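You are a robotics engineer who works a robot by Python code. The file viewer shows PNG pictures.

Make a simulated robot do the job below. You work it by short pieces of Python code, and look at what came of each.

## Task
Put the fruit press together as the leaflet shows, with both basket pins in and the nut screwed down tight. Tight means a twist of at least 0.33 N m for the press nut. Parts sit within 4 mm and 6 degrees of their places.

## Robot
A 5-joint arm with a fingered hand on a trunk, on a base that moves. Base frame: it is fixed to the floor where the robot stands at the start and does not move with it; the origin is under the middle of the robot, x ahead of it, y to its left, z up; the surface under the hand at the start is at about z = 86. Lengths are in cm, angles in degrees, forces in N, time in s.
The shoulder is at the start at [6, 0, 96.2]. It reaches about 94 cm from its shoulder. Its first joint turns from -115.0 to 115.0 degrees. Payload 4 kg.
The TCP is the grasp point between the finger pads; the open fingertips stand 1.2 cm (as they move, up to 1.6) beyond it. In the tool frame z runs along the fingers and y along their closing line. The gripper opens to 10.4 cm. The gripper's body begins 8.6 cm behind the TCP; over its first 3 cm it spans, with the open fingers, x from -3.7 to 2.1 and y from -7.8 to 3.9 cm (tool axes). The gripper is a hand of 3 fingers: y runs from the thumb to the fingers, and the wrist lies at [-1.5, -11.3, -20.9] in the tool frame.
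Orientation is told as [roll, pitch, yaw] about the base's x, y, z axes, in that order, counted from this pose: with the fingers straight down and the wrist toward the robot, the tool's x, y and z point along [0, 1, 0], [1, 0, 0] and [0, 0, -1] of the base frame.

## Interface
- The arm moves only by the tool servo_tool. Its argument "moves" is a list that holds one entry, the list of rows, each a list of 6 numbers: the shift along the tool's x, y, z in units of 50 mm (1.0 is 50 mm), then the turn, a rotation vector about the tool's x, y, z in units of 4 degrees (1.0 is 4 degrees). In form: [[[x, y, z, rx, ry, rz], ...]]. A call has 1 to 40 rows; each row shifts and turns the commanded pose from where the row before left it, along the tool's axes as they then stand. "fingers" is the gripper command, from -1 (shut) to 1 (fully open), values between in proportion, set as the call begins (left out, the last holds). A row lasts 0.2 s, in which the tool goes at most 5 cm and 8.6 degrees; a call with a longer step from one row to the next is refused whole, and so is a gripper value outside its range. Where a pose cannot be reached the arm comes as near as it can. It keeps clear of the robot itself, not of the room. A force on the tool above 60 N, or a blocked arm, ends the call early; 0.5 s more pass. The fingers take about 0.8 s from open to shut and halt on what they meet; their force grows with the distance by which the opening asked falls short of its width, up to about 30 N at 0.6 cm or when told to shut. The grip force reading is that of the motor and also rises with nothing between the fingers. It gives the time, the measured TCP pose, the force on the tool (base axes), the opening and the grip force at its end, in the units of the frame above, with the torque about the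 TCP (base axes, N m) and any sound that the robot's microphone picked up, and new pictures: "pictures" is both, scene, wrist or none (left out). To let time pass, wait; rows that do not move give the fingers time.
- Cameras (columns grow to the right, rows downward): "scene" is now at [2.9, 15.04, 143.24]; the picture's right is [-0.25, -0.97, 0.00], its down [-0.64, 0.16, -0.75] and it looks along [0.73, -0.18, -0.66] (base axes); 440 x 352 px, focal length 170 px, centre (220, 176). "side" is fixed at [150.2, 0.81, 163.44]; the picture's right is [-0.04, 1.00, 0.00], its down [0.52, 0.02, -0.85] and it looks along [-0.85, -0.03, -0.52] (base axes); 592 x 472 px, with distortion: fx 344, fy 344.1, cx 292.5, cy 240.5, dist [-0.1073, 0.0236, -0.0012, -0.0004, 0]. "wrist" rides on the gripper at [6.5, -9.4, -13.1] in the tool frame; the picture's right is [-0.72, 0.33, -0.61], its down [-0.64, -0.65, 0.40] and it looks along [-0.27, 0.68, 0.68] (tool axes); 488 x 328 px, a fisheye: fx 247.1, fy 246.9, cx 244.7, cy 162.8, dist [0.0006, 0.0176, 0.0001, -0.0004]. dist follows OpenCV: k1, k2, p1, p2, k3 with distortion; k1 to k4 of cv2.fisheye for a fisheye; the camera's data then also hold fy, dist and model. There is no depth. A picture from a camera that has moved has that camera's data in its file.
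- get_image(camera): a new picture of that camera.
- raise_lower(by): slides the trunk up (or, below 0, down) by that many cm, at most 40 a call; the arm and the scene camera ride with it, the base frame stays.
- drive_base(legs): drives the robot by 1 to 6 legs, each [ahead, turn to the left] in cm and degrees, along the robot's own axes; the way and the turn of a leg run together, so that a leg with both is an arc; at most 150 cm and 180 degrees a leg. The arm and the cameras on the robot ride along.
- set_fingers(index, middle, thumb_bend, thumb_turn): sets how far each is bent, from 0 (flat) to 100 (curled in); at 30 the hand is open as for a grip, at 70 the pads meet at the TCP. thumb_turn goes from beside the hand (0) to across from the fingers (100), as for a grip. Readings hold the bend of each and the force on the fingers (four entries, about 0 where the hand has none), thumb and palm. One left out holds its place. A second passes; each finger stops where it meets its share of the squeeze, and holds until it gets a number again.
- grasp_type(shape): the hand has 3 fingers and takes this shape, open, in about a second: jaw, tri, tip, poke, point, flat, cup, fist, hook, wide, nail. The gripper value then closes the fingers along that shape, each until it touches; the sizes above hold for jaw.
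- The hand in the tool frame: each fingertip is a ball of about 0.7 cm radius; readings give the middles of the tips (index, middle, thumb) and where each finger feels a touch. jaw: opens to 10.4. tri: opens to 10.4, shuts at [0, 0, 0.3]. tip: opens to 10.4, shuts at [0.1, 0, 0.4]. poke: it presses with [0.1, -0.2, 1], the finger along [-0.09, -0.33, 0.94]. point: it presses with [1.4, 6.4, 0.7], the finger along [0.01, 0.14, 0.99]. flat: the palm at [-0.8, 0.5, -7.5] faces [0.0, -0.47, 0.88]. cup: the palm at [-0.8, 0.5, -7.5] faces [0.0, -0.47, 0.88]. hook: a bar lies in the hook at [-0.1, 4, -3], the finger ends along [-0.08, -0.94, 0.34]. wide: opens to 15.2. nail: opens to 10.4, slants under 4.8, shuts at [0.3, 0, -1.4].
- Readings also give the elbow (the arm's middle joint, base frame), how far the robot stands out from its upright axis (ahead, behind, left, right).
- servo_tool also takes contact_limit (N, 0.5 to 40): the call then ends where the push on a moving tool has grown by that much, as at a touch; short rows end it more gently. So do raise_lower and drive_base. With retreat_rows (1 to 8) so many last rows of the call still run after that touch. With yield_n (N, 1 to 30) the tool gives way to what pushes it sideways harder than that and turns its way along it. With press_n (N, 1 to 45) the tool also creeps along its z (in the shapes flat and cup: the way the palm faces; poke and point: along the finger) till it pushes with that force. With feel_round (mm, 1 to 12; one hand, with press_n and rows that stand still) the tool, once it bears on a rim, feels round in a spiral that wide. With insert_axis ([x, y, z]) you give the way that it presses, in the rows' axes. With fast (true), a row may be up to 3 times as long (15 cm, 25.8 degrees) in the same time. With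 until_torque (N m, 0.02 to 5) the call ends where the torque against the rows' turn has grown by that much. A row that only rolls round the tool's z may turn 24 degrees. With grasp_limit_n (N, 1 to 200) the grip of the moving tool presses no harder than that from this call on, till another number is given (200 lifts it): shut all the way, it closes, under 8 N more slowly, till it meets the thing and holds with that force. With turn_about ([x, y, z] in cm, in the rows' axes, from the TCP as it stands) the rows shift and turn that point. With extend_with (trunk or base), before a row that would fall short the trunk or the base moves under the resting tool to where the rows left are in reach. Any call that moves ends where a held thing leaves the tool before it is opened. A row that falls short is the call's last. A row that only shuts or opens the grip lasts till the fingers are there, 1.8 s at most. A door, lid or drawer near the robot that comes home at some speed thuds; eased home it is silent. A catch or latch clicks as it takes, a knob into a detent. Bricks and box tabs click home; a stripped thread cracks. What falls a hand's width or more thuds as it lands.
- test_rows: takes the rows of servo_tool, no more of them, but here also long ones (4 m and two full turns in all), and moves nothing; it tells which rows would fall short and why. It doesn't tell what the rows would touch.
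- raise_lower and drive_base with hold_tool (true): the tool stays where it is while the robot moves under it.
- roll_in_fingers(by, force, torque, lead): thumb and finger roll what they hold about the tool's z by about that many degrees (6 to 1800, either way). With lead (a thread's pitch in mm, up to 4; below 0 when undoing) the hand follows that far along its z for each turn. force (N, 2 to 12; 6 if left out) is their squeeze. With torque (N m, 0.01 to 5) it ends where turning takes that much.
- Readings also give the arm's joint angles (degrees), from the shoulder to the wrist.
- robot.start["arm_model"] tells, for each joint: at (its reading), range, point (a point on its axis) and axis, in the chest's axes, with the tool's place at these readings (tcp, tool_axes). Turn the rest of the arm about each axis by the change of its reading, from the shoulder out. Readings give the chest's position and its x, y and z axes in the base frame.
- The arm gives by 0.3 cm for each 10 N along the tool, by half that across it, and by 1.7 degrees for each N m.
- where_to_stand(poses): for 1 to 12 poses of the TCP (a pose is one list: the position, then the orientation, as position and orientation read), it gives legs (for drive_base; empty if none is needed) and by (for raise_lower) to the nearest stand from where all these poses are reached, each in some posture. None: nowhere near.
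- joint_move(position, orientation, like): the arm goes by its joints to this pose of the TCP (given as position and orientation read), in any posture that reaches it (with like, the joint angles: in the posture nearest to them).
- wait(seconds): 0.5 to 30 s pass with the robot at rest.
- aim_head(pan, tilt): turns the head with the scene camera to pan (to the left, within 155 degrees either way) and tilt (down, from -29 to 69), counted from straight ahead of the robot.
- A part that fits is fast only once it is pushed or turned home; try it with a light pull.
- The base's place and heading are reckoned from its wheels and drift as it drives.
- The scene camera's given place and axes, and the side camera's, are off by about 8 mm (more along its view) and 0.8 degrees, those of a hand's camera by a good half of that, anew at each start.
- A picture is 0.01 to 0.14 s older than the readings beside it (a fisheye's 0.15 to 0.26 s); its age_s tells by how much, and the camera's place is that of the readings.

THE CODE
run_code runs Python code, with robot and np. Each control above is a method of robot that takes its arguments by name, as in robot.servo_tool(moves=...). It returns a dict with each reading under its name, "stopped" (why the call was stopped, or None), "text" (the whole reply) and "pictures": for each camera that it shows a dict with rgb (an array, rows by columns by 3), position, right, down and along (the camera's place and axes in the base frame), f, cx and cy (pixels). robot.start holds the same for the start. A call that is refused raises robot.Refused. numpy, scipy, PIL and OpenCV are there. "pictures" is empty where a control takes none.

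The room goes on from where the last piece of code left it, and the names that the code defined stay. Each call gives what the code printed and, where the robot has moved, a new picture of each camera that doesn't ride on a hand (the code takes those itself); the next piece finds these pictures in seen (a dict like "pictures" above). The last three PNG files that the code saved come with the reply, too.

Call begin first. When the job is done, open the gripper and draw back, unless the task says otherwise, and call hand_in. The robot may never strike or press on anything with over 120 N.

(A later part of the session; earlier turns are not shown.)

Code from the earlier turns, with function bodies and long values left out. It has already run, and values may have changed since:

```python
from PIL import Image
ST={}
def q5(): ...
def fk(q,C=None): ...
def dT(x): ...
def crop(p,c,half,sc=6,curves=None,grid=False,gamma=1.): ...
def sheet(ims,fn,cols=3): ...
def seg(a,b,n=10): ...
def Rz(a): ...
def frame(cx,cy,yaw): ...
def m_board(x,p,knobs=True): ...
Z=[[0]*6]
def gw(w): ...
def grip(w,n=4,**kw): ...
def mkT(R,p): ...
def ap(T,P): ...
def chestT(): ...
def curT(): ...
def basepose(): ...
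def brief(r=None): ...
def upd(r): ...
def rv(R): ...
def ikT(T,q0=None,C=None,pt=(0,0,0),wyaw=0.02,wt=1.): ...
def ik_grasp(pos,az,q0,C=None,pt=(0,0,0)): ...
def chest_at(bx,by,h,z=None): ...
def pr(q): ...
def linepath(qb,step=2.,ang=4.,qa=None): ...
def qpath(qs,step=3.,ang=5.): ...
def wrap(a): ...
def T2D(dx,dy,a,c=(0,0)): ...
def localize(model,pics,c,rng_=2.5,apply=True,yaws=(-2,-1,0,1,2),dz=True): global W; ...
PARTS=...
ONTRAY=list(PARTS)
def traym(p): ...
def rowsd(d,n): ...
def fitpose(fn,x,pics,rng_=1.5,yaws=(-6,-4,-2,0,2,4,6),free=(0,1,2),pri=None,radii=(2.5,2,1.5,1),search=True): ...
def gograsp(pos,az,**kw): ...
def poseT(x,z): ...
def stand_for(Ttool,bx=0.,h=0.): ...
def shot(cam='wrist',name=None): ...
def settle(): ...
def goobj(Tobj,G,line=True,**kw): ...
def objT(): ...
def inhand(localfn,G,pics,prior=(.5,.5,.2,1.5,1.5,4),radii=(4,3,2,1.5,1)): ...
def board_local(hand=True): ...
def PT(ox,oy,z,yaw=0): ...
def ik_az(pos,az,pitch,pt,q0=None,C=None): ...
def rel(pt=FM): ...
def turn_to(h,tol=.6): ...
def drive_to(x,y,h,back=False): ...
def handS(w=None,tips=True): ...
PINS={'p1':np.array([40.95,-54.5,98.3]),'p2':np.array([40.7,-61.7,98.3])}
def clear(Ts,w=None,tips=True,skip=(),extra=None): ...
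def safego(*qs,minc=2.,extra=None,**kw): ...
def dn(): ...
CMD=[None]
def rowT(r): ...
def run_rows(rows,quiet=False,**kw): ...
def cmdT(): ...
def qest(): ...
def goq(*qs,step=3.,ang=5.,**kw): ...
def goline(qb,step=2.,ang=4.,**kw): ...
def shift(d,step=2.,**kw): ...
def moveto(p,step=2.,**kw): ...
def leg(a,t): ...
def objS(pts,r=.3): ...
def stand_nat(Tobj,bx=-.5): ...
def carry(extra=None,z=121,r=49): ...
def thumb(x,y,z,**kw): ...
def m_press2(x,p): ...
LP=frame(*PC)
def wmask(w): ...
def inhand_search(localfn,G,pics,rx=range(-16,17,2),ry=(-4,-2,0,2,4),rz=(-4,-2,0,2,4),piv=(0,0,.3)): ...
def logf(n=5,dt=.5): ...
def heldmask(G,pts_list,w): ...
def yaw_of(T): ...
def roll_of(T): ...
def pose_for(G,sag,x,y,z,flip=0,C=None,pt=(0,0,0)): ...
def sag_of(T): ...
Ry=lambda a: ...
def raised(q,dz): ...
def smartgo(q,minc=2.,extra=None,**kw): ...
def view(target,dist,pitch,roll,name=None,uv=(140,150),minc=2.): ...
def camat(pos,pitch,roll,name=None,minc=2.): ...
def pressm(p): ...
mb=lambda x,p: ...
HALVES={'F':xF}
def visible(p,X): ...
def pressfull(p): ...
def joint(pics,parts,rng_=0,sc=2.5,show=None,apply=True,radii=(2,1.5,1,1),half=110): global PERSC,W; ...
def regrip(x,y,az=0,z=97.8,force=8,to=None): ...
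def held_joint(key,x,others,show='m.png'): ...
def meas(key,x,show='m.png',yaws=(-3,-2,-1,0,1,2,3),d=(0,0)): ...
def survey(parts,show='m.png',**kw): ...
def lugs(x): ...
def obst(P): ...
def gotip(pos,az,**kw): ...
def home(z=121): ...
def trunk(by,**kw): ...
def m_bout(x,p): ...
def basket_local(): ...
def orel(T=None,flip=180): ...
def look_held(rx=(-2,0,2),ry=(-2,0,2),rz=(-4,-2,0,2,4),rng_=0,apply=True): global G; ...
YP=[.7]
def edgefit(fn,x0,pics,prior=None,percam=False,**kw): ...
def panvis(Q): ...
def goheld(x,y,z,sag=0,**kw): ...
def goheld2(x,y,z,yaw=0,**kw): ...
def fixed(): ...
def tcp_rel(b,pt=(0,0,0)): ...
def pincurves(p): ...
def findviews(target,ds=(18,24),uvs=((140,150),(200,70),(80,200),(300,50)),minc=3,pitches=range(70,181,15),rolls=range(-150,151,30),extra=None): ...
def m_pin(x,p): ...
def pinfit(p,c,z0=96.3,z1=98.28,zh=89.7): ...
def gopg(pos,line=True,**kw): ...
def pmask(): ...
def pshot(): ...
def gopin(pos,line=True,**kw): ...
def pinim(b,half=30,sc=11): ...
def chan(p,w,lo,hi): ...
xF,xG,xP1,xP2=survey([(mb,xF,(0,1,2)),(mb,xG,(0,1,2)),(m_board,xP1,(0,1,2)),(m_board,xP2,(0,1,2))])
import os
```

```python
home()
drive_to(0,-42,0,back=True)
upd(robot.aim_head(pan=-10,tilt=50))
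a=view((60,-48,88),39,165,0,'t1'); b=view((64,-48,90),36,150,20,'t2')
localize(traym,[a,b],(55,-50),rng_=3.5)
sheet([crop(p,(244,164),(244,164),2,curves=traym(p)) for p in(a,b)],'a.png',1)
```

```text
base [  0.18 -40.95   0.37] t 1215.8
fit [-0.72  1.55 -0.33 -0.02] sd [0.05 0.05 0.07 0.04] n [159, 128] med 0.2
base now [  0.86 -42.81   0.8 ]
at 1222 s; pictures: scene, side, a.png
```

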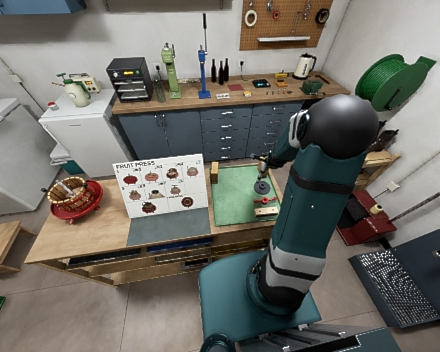

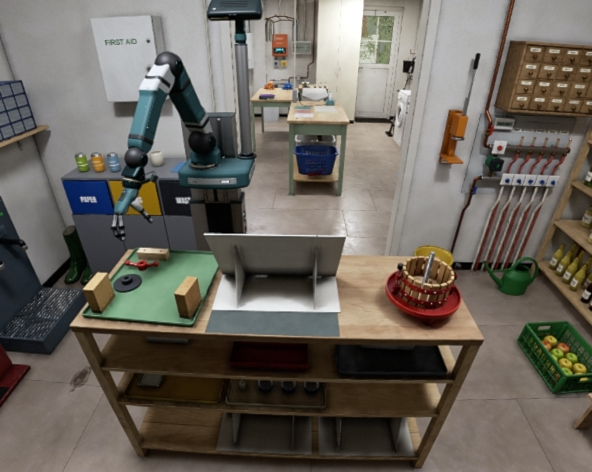

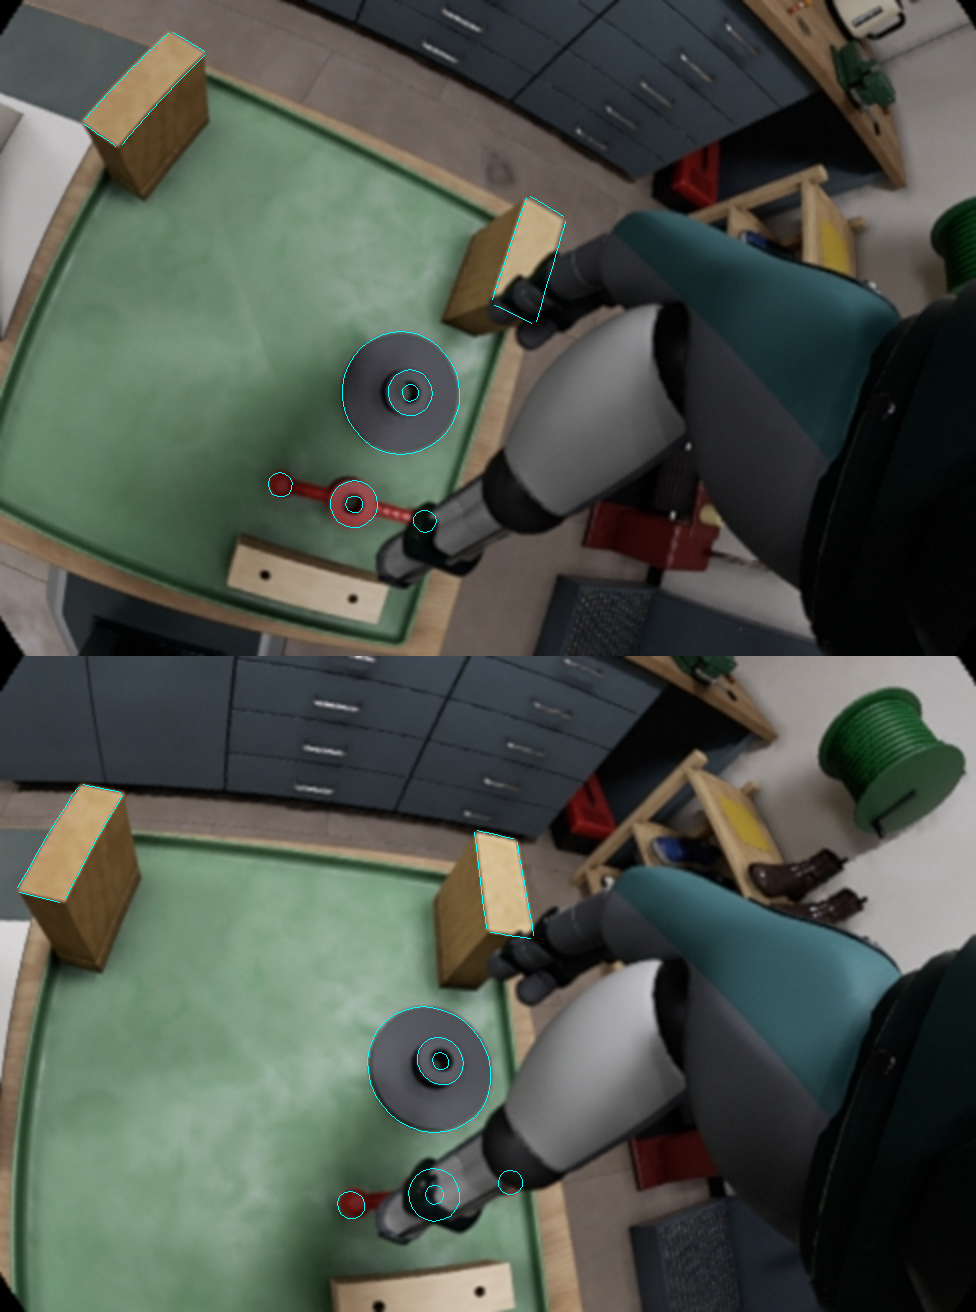

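```python
upd(robot.grasp_type(shape='wide')); CMD[0]=None; print(ST['grip_width'],ST['fingertips'])
upd(robot.servo_tool(moves=[Z*5],fingers=.5)); print(ST['grip_width'],ST['fingertips'],ST['bend'])
BG=np.array([-.2,0,.3])
def boxedges(T,p,l=4.6,w=1.85,h=9.8,m=.35):
    """T: top centre frame"""
    cam=ap(np.linalg.inv(T),p['position']); vis={('x',1):cam[0]>l,('x',-1):cam[0]<-l,('y',1):cam[1]>w,('y',-1):cam[1]<-w,('z',1):cam[2]>0,('z',-1):cam[2]<-h}
    o=[]
    for s in(1,-1):
        for t in(1,-1):
            z=0 if t>0 else -h
            if vis[('y',s)] or vis[('z',t)]: o.append(seg((-l+m,s*w,z),(l-m,s*w,z),14))
            if vis[('x',s)] or vis[('z',t)]: o.append(seg((s*l,-w+m,z),(s*l,w-m,z),7))
            if vis[('x',s)] or vis[('y',t)]: o.append(seg((s*l,t*w,-m),(s*l,t*w,-h+m),14))
    return [ap(T,c) for c in o]
def m_box(x,p): return boxedges(poseT(x,x[3]),p,x[4],x[5],x[3]-x[6])
xL=PARTS['L'][1]
def gob(x,dz,line=True,**kw):
    q,e,g=ik_grasp(np.array([x[0],x[1],x[3]+dz]),x[2],qest(),pt=BG); assert e<.1,(q,e)
    if line:
        c=clear(linepath(q,1,4),skip=('L','R')); assert min(list(c.values())+[9])>1.2,c
        return goline(q,**kw)
    return smartgo(q,minc=2,**kw)
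pics=[]
gob(xL,14,line=False,quiet=True); settle(); p=shot('wrist'); p['mask']=wmask(ST['grip_width']); pics.append(p)
gob(xL,4,quiet=True); settle(); p=shot('wrist'); p['mask']=wmask(ST['grip_width']); pics.append(p)
x=edgefit(m_box,list(xL[:4])+[4.6,1.85,86.6],pics+[a,b],radii=(4,3,2,1.5),prior=[1,1,3,.3,.2,.2,.1],percam=True)
sheet([crop(p,(x[0],x[1],93),95,3.4,curves=m_box(x,p)) for p in pics+[a,b]],'a.png',2); brief()
```

```text
14.81 [[0.58, 8.15, -1.3], [-1.02, 8.19, -1.23], [-0.09, -8.16, -1.32]]
11.48 [[0.56, 6.31, 0.0], [-1.13, 6.47, 0.07], [0.0, -6.41, -0.11]] [28.0, 27.0, 17.0, 97.0]
fit [ 69.23 -34.51 -10.55  96.34   4.51   1.8   86.52] sd [0.05 0.04 0.11 0.06 0.01 0.01 0.08] n [88, 69, 105, 105] med 0.2
t 1230.4 pos [ 69.29 -34.53 100.62] ori [ 12.4  -0.3 -10.8] F [0.4, -0.1, -0.3] M [-0.05, 0.0, 0.05] w 11.48 gf 0.2 q [-3.7 42.6 99.8 -1.5 19.9] stop: None
at 1230 s; pictures: scene, side, a.png
```

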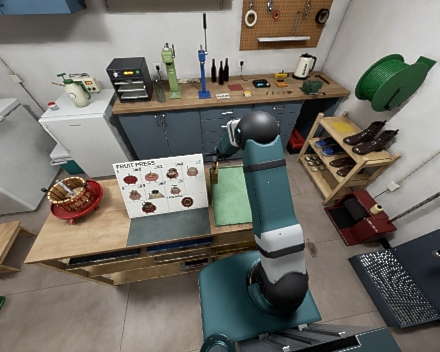

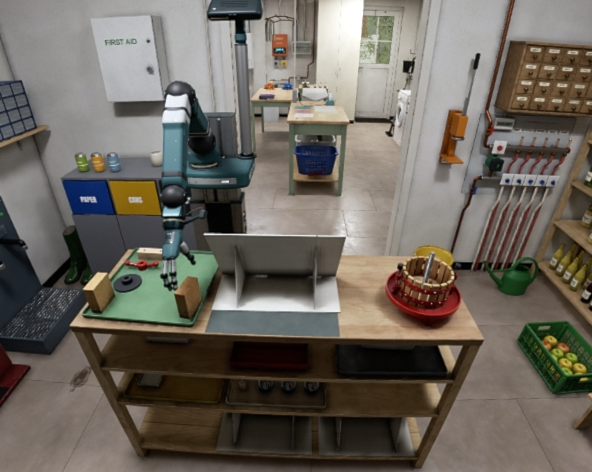

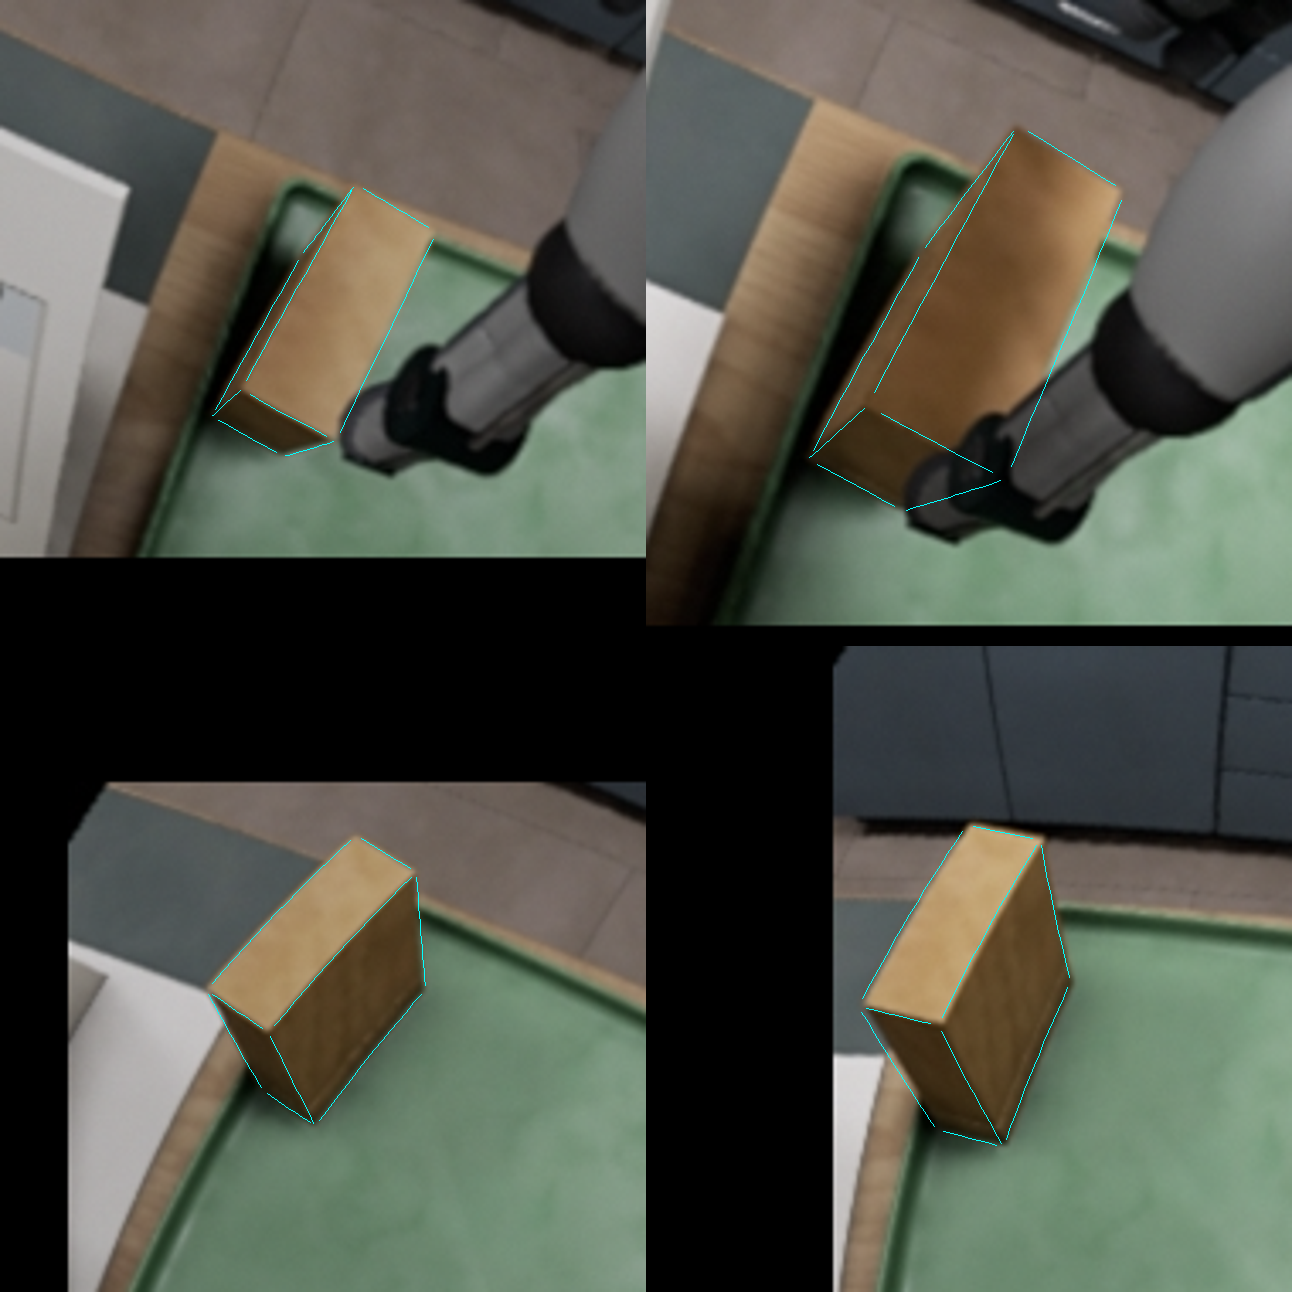

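```python
def boxfit(p,x):
    return edgefit(m_box,x,[p],radii=(4,3,2,1.5),prior=[1,1,1,.1,1e-3,1e-3,1e-3])
x[4:6]=4.5,1.8
x=boxfit(pics[1],x); x[6]=x[3]-9.8
gob(x,-1.05,step=1,contact_limit=4); settle(); p=shot('wrist'); p['mask']=wmask(ST['grip_width']); x=boxfit(p,x)
print('block top centre in tool',ap(np.linalg.inv(p['tcp']),(x[0],x[1],x[3]-1.05)))
sheet([crop(p,(x[0],x[1],94),110,4,curves=m_box(x,p))],'a.png',2)
```

```text
fit [ 69.15 -34.38 -10.57  96.42   4.5    1.8   86.52] sd [0.03 0.02 0.15 0.05 0.   0.   0.  ] n [70] med 0.22
t 1232.8 pos [ 69.21 -34.25  95.47] ori [ 12.4  -0.3 -10.7] F [0.5, -0.4, 0.1] M [0.01, -0.01, -0.01] w 11.48 gf 0.0 q [-3.9 49.  98.5 -6.6 20. ] stop: None 
   meas-cmd [ 0.03  0.   -0.23] [ 0.17 -0.34 -0.13]
fit [ 69.15 -34.44 -10.49  96.49   4.5    1.8   86.62] sd [0.03 0.01 0.14 0.07 0.   0.   0.  ] n [53] med 0.17
block top centre in tool [-0.15 -0.08 -0.04]
at 1233 s; pictures: scene, side, a.png
```

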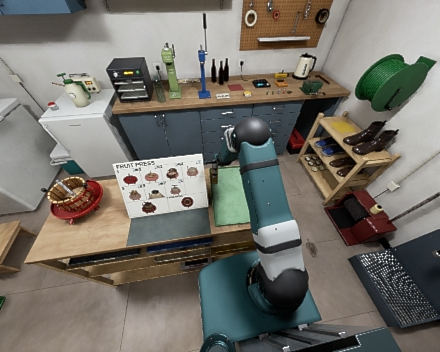

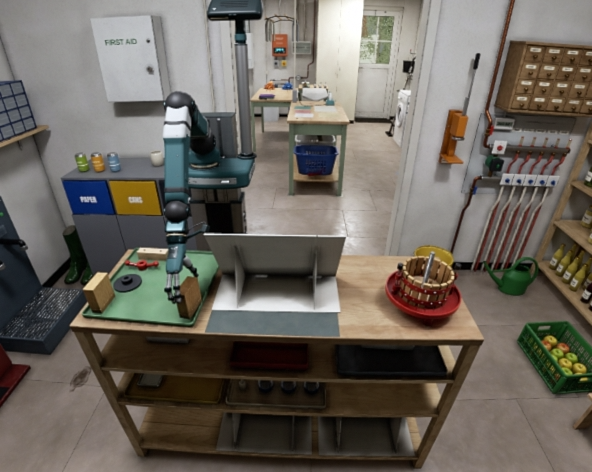

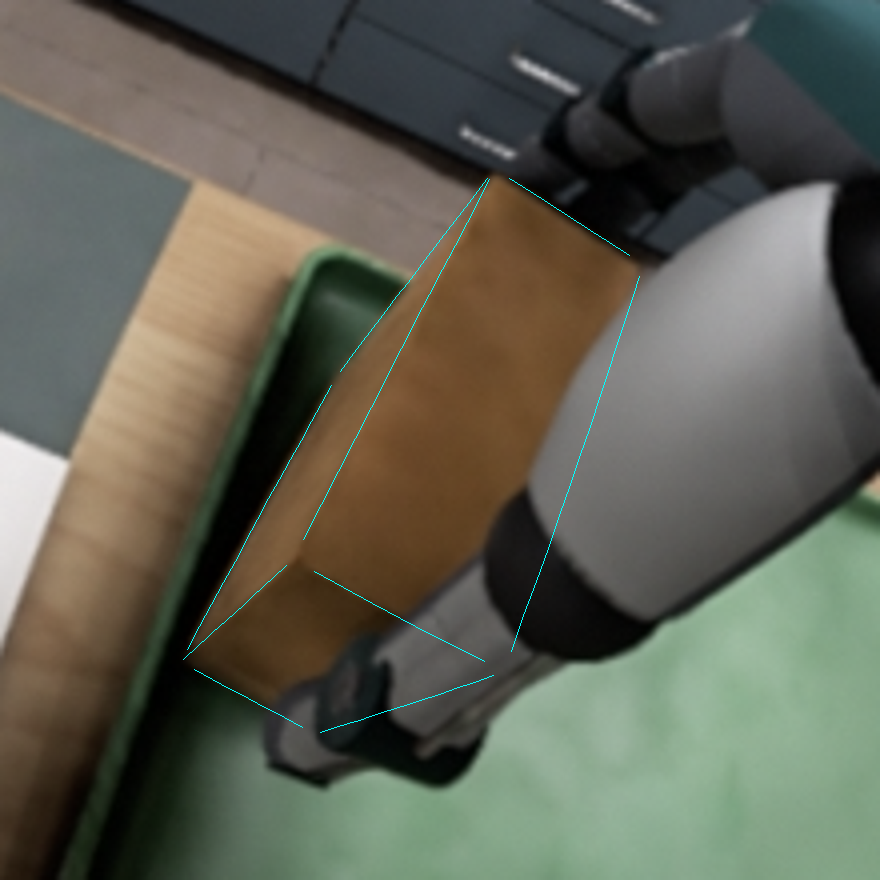

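```python
shift([-.05,0,.3],quiet=True)
r=upd(robot.servo_tool(moves=[Z*8],fingers=-1,grasp_limit_n=14)); logf(3)
p=shot('wrist'); p['mask']=wmask(ST['grip_width']); x=boxfit(p,x); G=np.linalg.inv(p['tcp'])@poseT(x,x[3])
assert min(ST['finger forces'][:2])>1.5
shift([0,0,1.2],step=.3); logf(2)
def boxin(p,G):
    f=lambda v,p:boxedges(p['tcp']@G@dT(v),p,4.5,1.8,9.8)
    v=edgefit(f,np.zeros(6),[p],radii=(4,3,2,1.5),prior=(.3,.3,.15,3,2,2)); return G@dT(v)
def otxt(T): return (T[:3,3].round(2),'tilt',np.degrees(T[:2,2]).round(1),'yaw',round(np.degrees(np.arctan2(T[1,0],T[0,0])),1))
p2=shot('wrist'); p2['mask']=wmask(ST['grip_width']); G=boxin(p2,G); print(otxt(p2['tcp']@G))
sheet([crop(p,(x[0],x[1],94),110,3,curves=m_box(x,p)),crop(p2,(x[0],x[1],95),110,3,curves=boxedges(p2['tcp']@G,p2,4.5,1.8,9.8))],'a.png',2)
```

```text
1237.3 8.72 14.1 [9.4, 4.7] 14.4 [[0.59, 5.03, 0.38], [-1.03, 5.02, 0.44], [-0.04, -5.01, 0.43]] [37.0, 37.0, 36.0, 98.0] [-0.5, 0.3, 0.1] [-0.05, -0.06, -0.02]
1237.8 8.72 13.8 [9.3, 4.8] 14.5 [[0.59, 5.03, 0.38], [-1.03, 5.02, 0.44], [-0.04, -5.01, 0.43]] [37.0, 37.0, 36.0, 98.0] [-0.5, 0.2, 0.8] [-0.01, -0.04, -0.01]
1238.3 8.72 13.7 [9.4, 4.8] 14.5 [[0.59, 5.03, 0.38], [-1.03, 5.02, 0.44], [-0.04, -5.01, 0.43]] [37.0, 37.0, 36.0, 98.0] [-0.4, 0.6, -0.4] [0.01, -0.05, -0.02]
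fit [ 69.1  -34.5  -10.34  96.53   4.5    1.8   86.62] sd [0.03 0.02 0.17 0.09 0.   0.   0.  ] n [55] med 0.26
t 1239.7 pos [ 69.22 -34.25  96.99] ori [ 12.5  -0.4 -10.9] F [0.2, -0.2, -2.5] M [0.0, 0.03, 0.03] w 8.69 gf 14.4 q [-3.9 46.9 99.3 -5.3 20. ] stop: None 
   meas-cmd [ 0.09  0.   -0.21] [ 0.25 -0.46 -0.34]
1240.2 8.69 13.3 [8.7, 4.4] 13.2 [[0.56, 4.9, 0.39], [-1.03, 5.02, 0.44], [0.01, -5.0, 0.32]] [37.0, 37.0, 37.0, 98.0] [0.0, 0.0, -1.3] [0.01, -0.01, 0.0]
1240.7 8.69 14.0 [8.8, 4.4] 13.3 [[0.56, 4.9, 0.39], [-1.03, 5.02, 0.44], [0.01, -5.0, 0.32]] [37.0, 37.0, 37.0, 98.0] [0.6, -1.2, -2.2] [0.0, -0.01, 0.01]
fit [-0.16 -0.06 -0.06  1.15 -0.04 -0.36] sd [0.08 0.02 0.14 0.14 0.47 0.16] n [58] med 0.22
(array([ 69.04, -34.36,  97.64]), 'tilt', array([-0.1, -1.2]), 'yaw', np.float64(-10.6))
at 1241 s; pictures: scene, side, a.png
```

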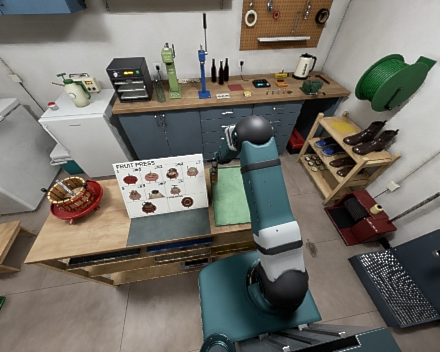

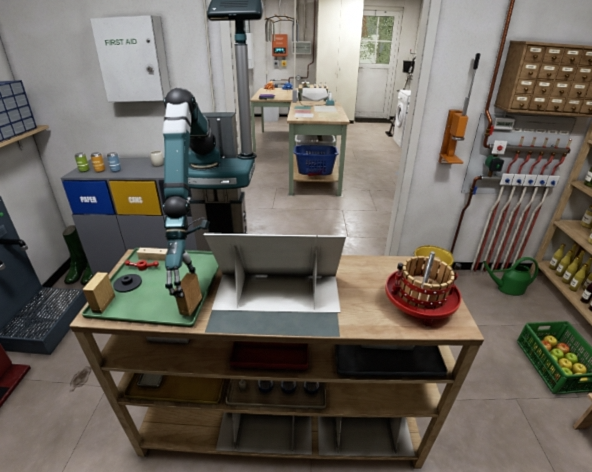

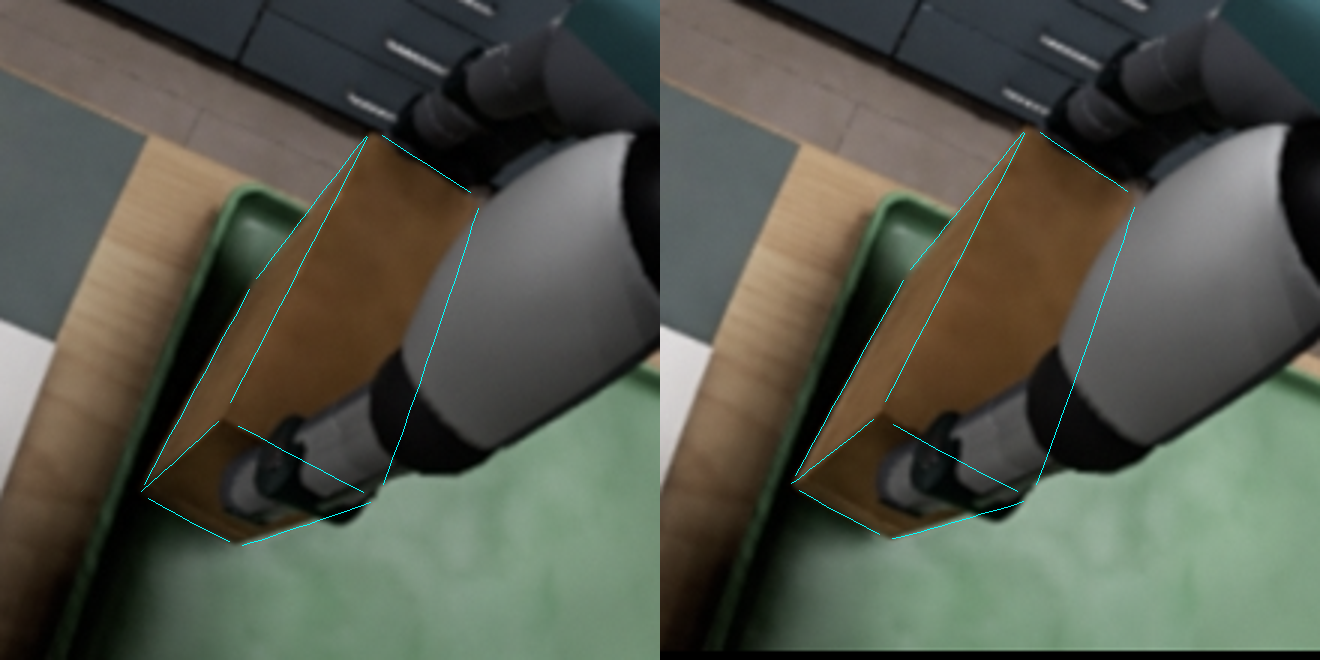

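```python
BOXP=np.array([[sx*l_,sy*1.8,z_] for sx in(1,-1) for l_ in(4.5,1.5) for sy in(1,-1) for z_ in(0,-3.3,-6.6,-9.8)])
BOXC=np.array([[sx*4.5,sy*1.8,z_] for sx in(1,-1) for sy in(1,-1) for z_ in(0,-9.8)])
ONTRAY.remove('L')
shift([0,-1,3],step=.7,quiet=True); shift([-3,-8,14],step=1.5,quiet=True); logf(1)
carry(extra=objS(BOXP),z=122); logf(1)
p=shot('wrist'); p['mask']=wmask(ST['grip_width']); G=boxin(p,G); print(otxt(p['tcp']@G))
Tt=PT(0.03,-3.21,102.03,-2.3); st=stand_for(Tt@np.linalg.inv(G),0.3,90); print(st,q5())
sheet([crop(p,ap(p['tcp']@G,(0,0,-3)),110,3,curves=boxedges(p['tcp']@G,p,4.5,1.8,9.8))],'a.png',2)
```

```text
1245.3 8.69 13.6 [8.8, 4.5] 13.2 [[0.56, 4.9, 0.39], [-1.03, 5.02, 0.44], [-0.03, -5.01, 0.3]] [37.0, 37.0, 37.0, 98.0] [-0.2, 0.2, -2.5] [-0.01, 0.03, -0.04]
1248.0 8.69 14.1 [8.8, 4.5] 13.2 [[0.56, 4.9, 0.39], [-1.03, 5.02, 0.44], [-0.03, -5.01, 0.3]] [37.0, 37.0, 37.0, 98.0] [0.0, 0.6, -2.5] [-0.04, 0.03, -0.03]
fit [ 0.03  0.03 -0.03 -0.67 -0.1   0.08] sd [0.1  0.03 0.14 0.18 0.62 0.14] n [57] med 0.12
(array([ 49.43, -40.11, 122.39]), 'tilt', array([ 0.2, -0.6]), 'yaw', np.float64(-15.9))
(0.3, np.float64(14.192767199503749), 90) [  1.4  -8.8 131.9  18.2  20. ]
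at 1248 s; pictures: scene, side, a.png
```

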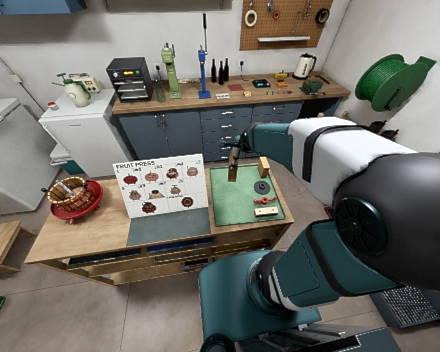

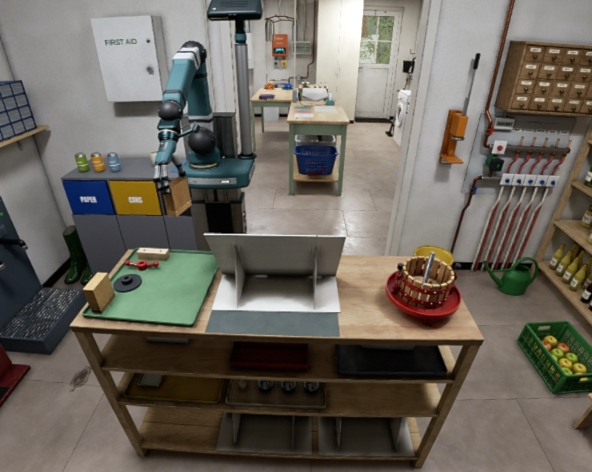

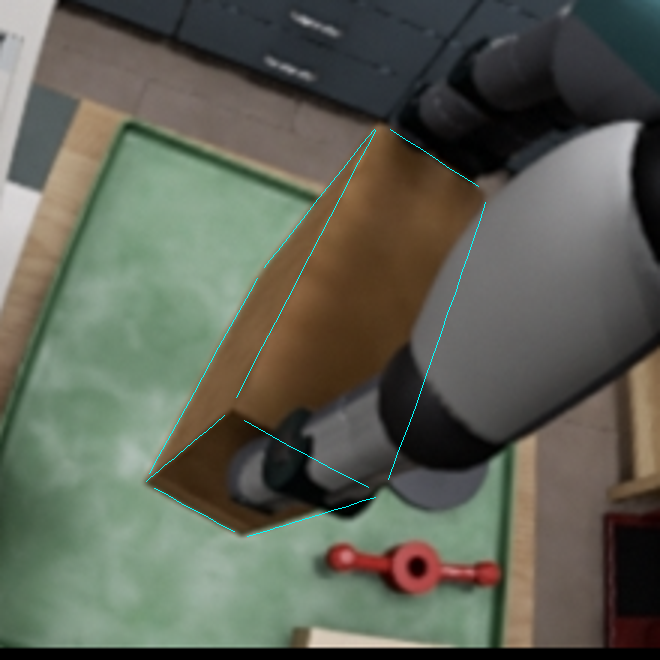

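```python
drive_to(0.3,13.5,90); upd(robot.aim_head(pan=-70,tilt=52)); logf(1)
def bshot():
    settle(); p=shot('wrist'); p['mask']=wmask(ST['grip_width']); return p
def bmask(p): p['mask']=heldmask(G,[BOXC],ST['grip_width']); return p
def qobj(T):
    q,e=ikT(T@np.linalg.inv(G),qest()); assert e[0]<.15 and e[1]<1,(q,e); return q
q,e=ikT(PT(-6,-6,122)@np.linalg.inv(G),[75,10,110,20,20]); print(q,e)
qa=qest(); qa[0]=q[0]
safego(qa,q,extra=objS(BOXP),quiet=True); a=bmask(bshot())
safego(qobj(PT(0,-12,119)),extra=objS(BOXP),quiet=True); b=bmask(bshot())
YP[0]=.7
o=joint([a,b],fixed(),rng_=3,show='m.png'); print(ST['finger forces'])
```

```text
base [ 0.08 12.42 89.5 ] t 1255.6
1257.8 8.6 14.2 [8.1, 4.2] 12.3 [[0.67, 4.9, 0.55], [-1.03, 4.87, 0.42], [-0.13, -5.18, 0.29]] [38.0, 38.0, 37.0, 99.0] [0.2, -0.2, -2.4] [0.0, 0.02, -0.01]
[ 75.18  17.56 101.32  22.22  19.17] [ 0.    0.   -1.69]
fit [-0.4  -0.95  0.26  0.17] sd [0.05 0.05 0.08 0.04] n [338, 455] med 0.23
base now [ 0.35 13.65 89.23]
percam [[-0.02, 0.07, 0.09, -0.05, 0.03, -0.12], [-0.06, 0.02, 0.03, 0.04, 0.09, 0.04]] med 0.22
world [ 0.   -0.02 -0.02  0.11] base [ 0.36 13.65 89.25]
  rel [-0.03  0.02] -0.04
  rel [0.02 0.16] 179.6
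  rel [-0.05 -0.14] -0.04
  rel [0.11 0.07] 179.65
[8.5, 3.8, 0.0, 0.0, 12.2, 0.0]
at 1266 s; pictures: scene, side, m.png
```

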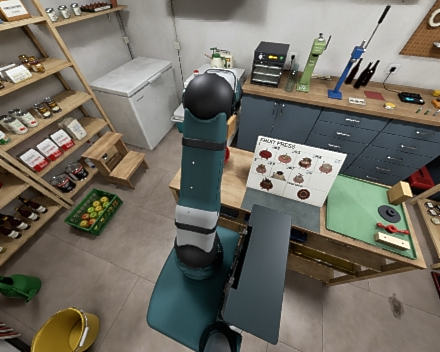

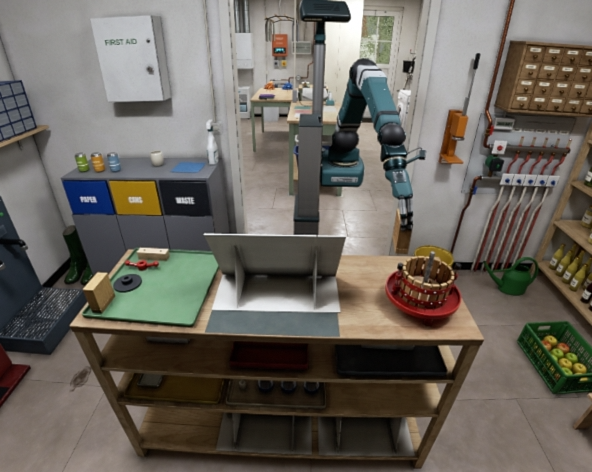

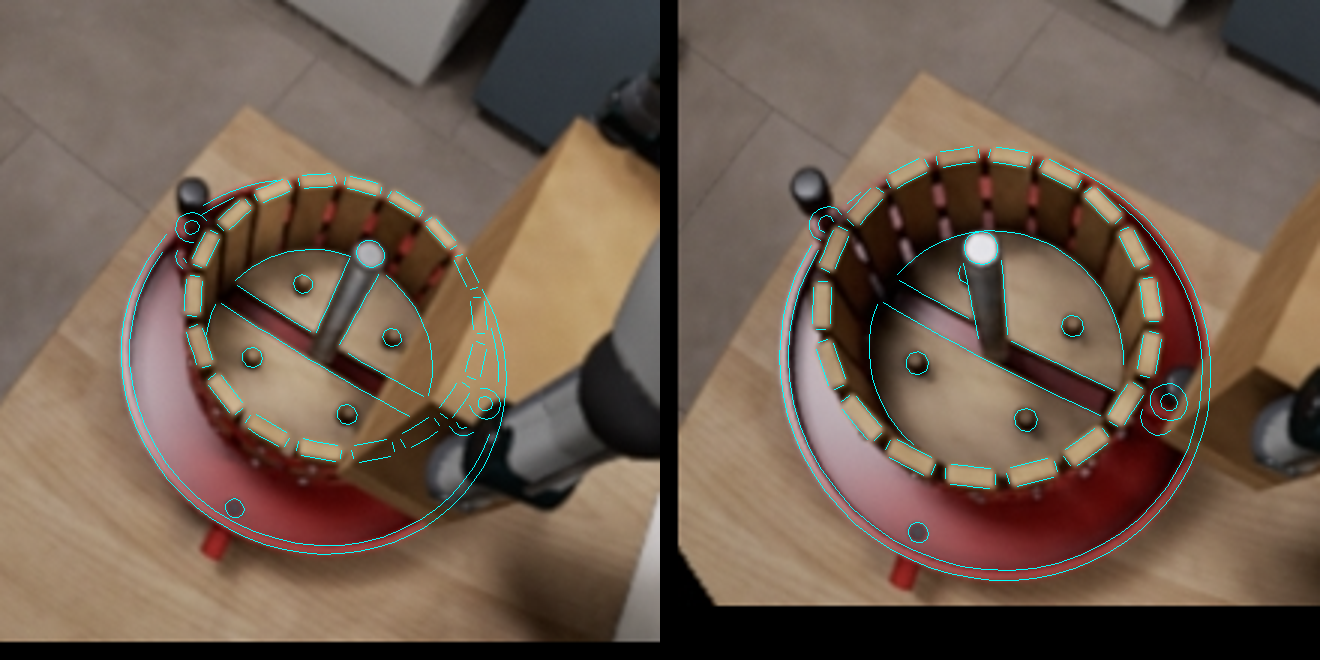

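```python
b['mask']=wmask(ST['grip_width']); G=boxin(b,G); print(otxt(b['tcp']@G))
def dow(s):
    return [frame(*xP1[:3])((2.96,s*3.19,0)),frame(*xP2[:3])((2.96,-s*3.19,0))]
def target(s,z):
    d=dow(s); c=(d[0]+d[1])/2; v=d[0]-d[1]; return mkT(Rz(np.degrees(np.arctan2(v[1],v[0]))),(c[0],c[1],z))
print(otxt(target(-1,102)),ikT(target(-1,102.03)@np.linalg.inv(G),qest()),stand_for(target(-1,102.03)@np.linalg.inv(G),.36,89.25))
def bstat(s,show=True):
    global G
    p=bshot(); G=boxin(p,G); bmask(p); import io,contextlib
    with contextlib.redirect_stdout(io.StringIO()): joint([p],fixed())
    T=p['tcp']@G; E=np.linalg.inv(target(s,102.03))@T
    print('foot err',ap(E,(0,0,-9.8)).round(2)+[0,0,9.8],'top',otxt(E),'F',ST['mean force'],ST['finger forces'])
    if show:
        cs=pressfull(p)+sum([f(y,p) for f,y,_ in fixed()],[]); cc=[]
        for c in cs:
            ok=visible(p,c); cc+=[c[i:i+2] for i in range(len(c)-1) if ok[i] and ok[i+1]]
        sheet([crop(p,ap(T,(0,0,-6)),105,3.1,gamma=.8),crop(p,ap(T,(0,0,-6)),105,3.1,gamma=.8,curves=cc+boxedges(T,p,4.5,1.8,9.8))],'a.png',2)
    return p,T,E
YP[0]=.2
goline(qobj(target(-1,118)),quiet=True); p,T,E=bstat(-1)
```

```text
fit [-0.01  0.04  0.    1.74  0.68  0.03] sd [0.07 0.02 0.14 0.13 0.4  0.15] n [57] med 0.14
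(array([ 63.38,  30.4 , 119.11]), 'tilt', array([ 0.5, -1.7]), 'yaw', np.float64(-7.1))
(array([ 62.99,  38.2 , 102.  ]), 'tilt', array([ 0., -0.]), 'yaw', np.float64(-1.1)) (array([74.57, 44.27, 94.62,  1.95, 16.22]), array([0.  , 0.  , 3.31])) (0.36, np.float64(17.000520328756128), 89.25)
fit [ 0.06 -0.   -0.05 -0.72  0.09  0.47] sd [0.07 0.02 0.13 0.13 0.4  0.14] n [59] med 0.12
foot err [-0.05 -0.14 15.96] top (array([-0.08, -0.01, 15.96]), 'tilt', array([-0.1,  0.7]), 'yaw', np.float64(3.5)) F [0.04, 0.26, -2.03] [8.6, 4.2, 0.0, 0.0, 12.6, 0.0]
at 1269 s; pictures: scene, side, a.png
```

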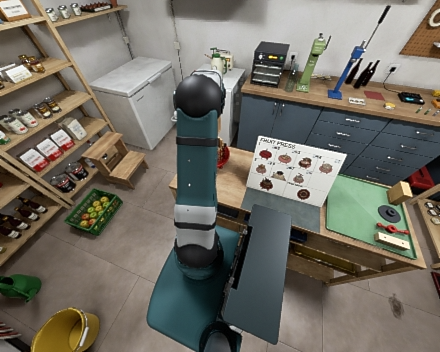

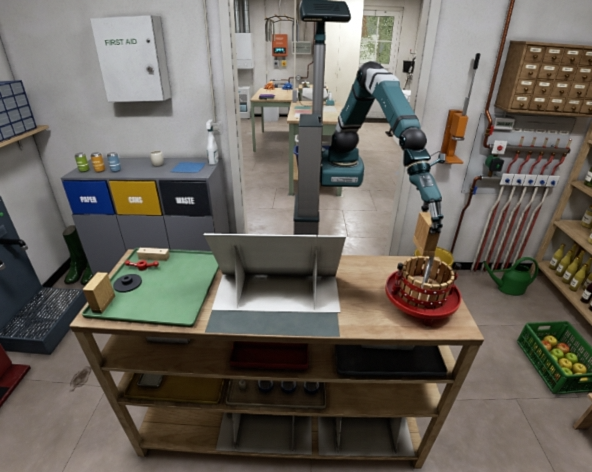

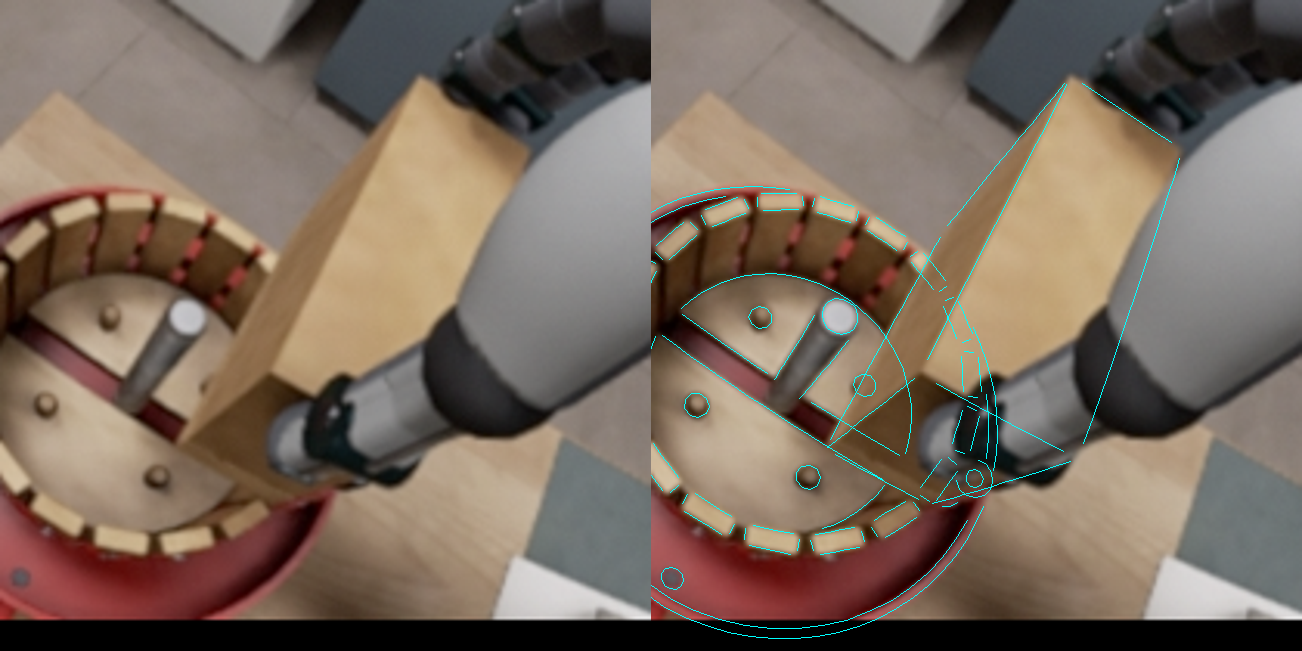

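```python
shift([0,-3,2],quiet=True); leg(2.7,0); print(basepose())
goline(qobj(target(-1,118)),quiet=True); YP[0]=.3; p,T,E=bstat(-1)
```

```text
[ 0.82 16.18 89.22]
fit [-0.01 -0.01  0.   -0.25  0.06 -0.31] sd [0.08 0.02 0.14 0.12 0.41 0.14] n [59] med 0.11
foot err [ 0.05 -0.13 15.93] top (array([ 0.08, -0.04, 15.93]), 'tilt', array([0.2, 0.6]), 'yaw', np.float64(0.3)) F [-0.07, 0.32, -2.0] [8.4, 4.0, 0.0, 0.1, 12.5, 0.1]
at 1272 s; pictures: scene, side, a.png
```

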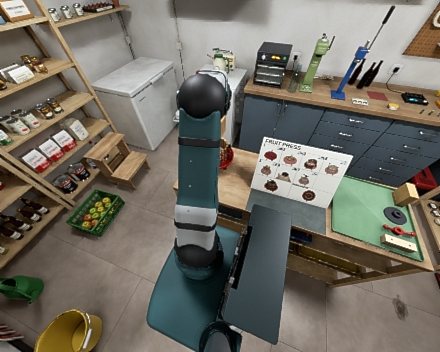

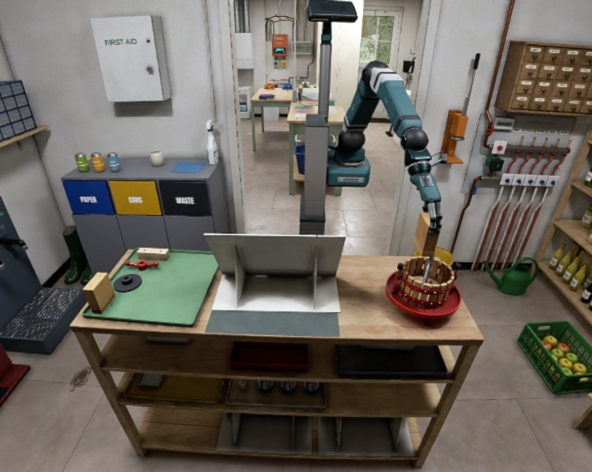

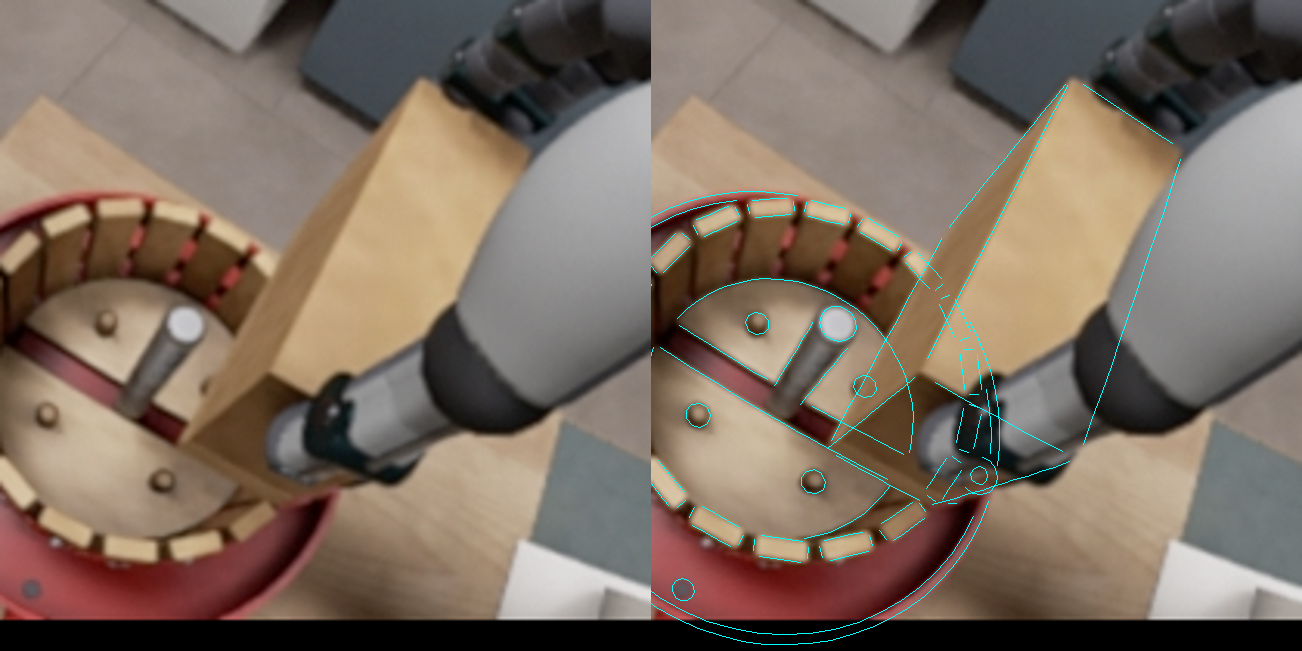

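```python
YP[0]=.2
def bcorr(E,s,dz,bias=(0,0),foot=True,**kw):
    e=ap(E,(0,0,-9.8 if foot else 0))[:2]-bias; d=target(s,0)[:3,:3]@np.r_[-e,0]; 
    shift(d,step=.2,quiet=True,contact_limit=3)
    if dz: shift([0,0,dz],**kw)
bcorr(E,-1,-7.3,bias=(0,.1),step=.8,contact_limit=3); p,T,E=bstat(-1)
```

```text
t 1275.6 pos [ 63.08  38.67 110.18] ori [10.7 -1.  -1.1] F [0.0, 0.2, -1.2] M [-0.01, 0.02, 0.04] w 8.7 gf 14.1 q [76.9 34.3 95.4 11.  17.2] stop: None 
   meas-cmd [0.06 0.04 0.1 ] [-0.18  0.08 -0.08]
fit [-0.01 -0.02 -0.02  0.28 -0.17  0.02] sd [0.07 0.02 0.14 0.13 0.4  0.13] n [59] med 0.13
foot err [0.05 0.16 8.66] top (array([0.05, 0.19, 8.66]), 'tilt', array([-0. ,  0.1]), 'yaw', np.float64(0.4)) F [-0.17, 0.2, -2.21] [8.8, 3.7, 0.1, 0.0, 12.6, 0.0]
at 1276 s; pictures: scene, side, a.png
```

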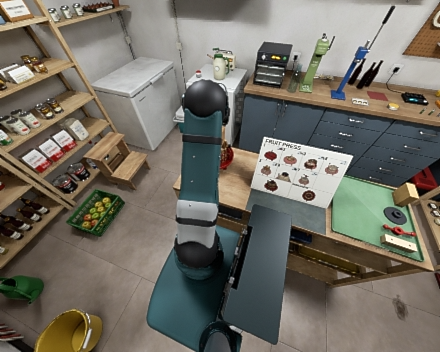

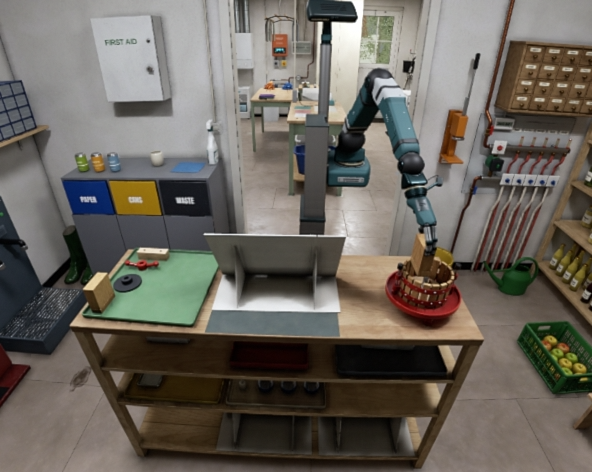

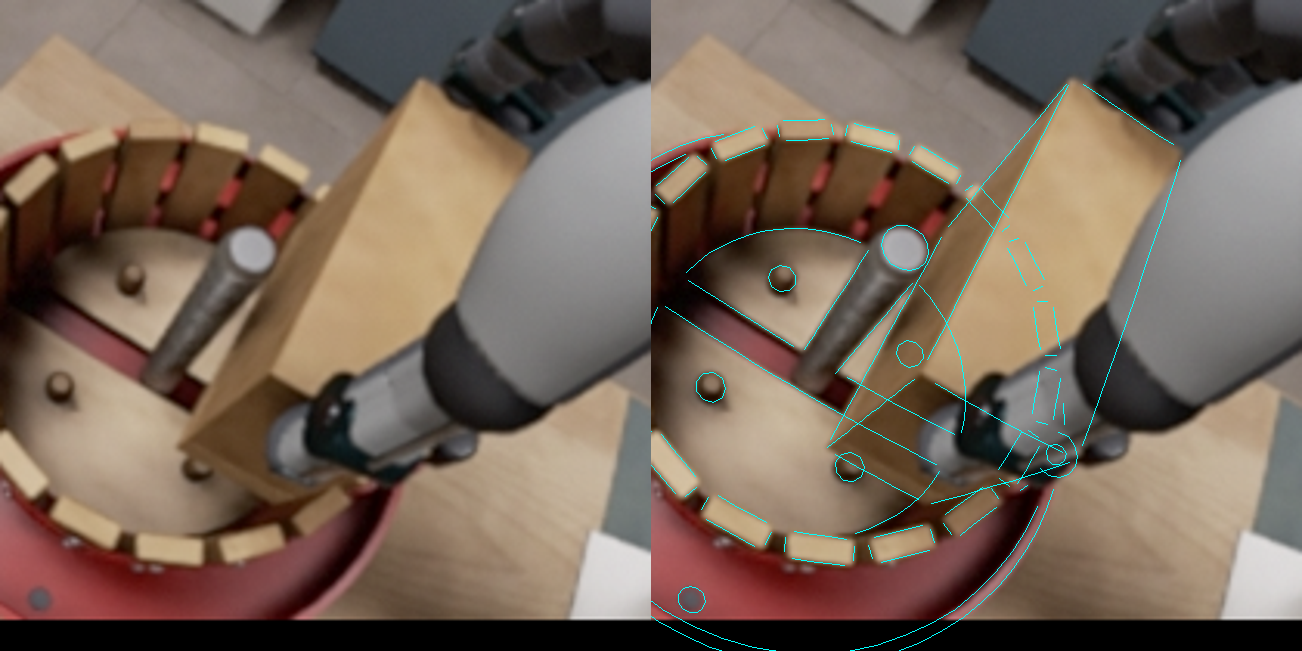

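```python
shift([0,0,-6.4],step=.5,contact_limit=2.5); p,T,E=bstat(-1)
```

```text
t 1279.1 pos [ 63.15  38.49 103.75] ori [10.8 -0.9 -1. ] F [-0.1, 0.0, -2.3] M [-0.03, -0.03, 0.0] w 8.71 gf 14.3 q [76.8 40.8 96.4  3.6 17.2] stop: None 
   meas-cmd [ 0.05 -0.03  0.07] [-0.08  0.18  0.02]
fit [-0.02 -0.   -0.03 -0.22 -0.19 -0.09] sd [0.08 0.02 0.13 0.13 0.42 0.15] n [56] med 0.16
foot err [0.04 0.15 2.28] top (array([-0.02,  0.21,  2.28]), 'tilt', array([-0.4,  0.4]), 'yaw', np.float64(0.3)) F [-0.01, 0.09, -2.23] [8.8, 3.8, 0.1, 0.0, 12.5, 0.1]
at 1280 s; pictures: scene, side, a.png
```

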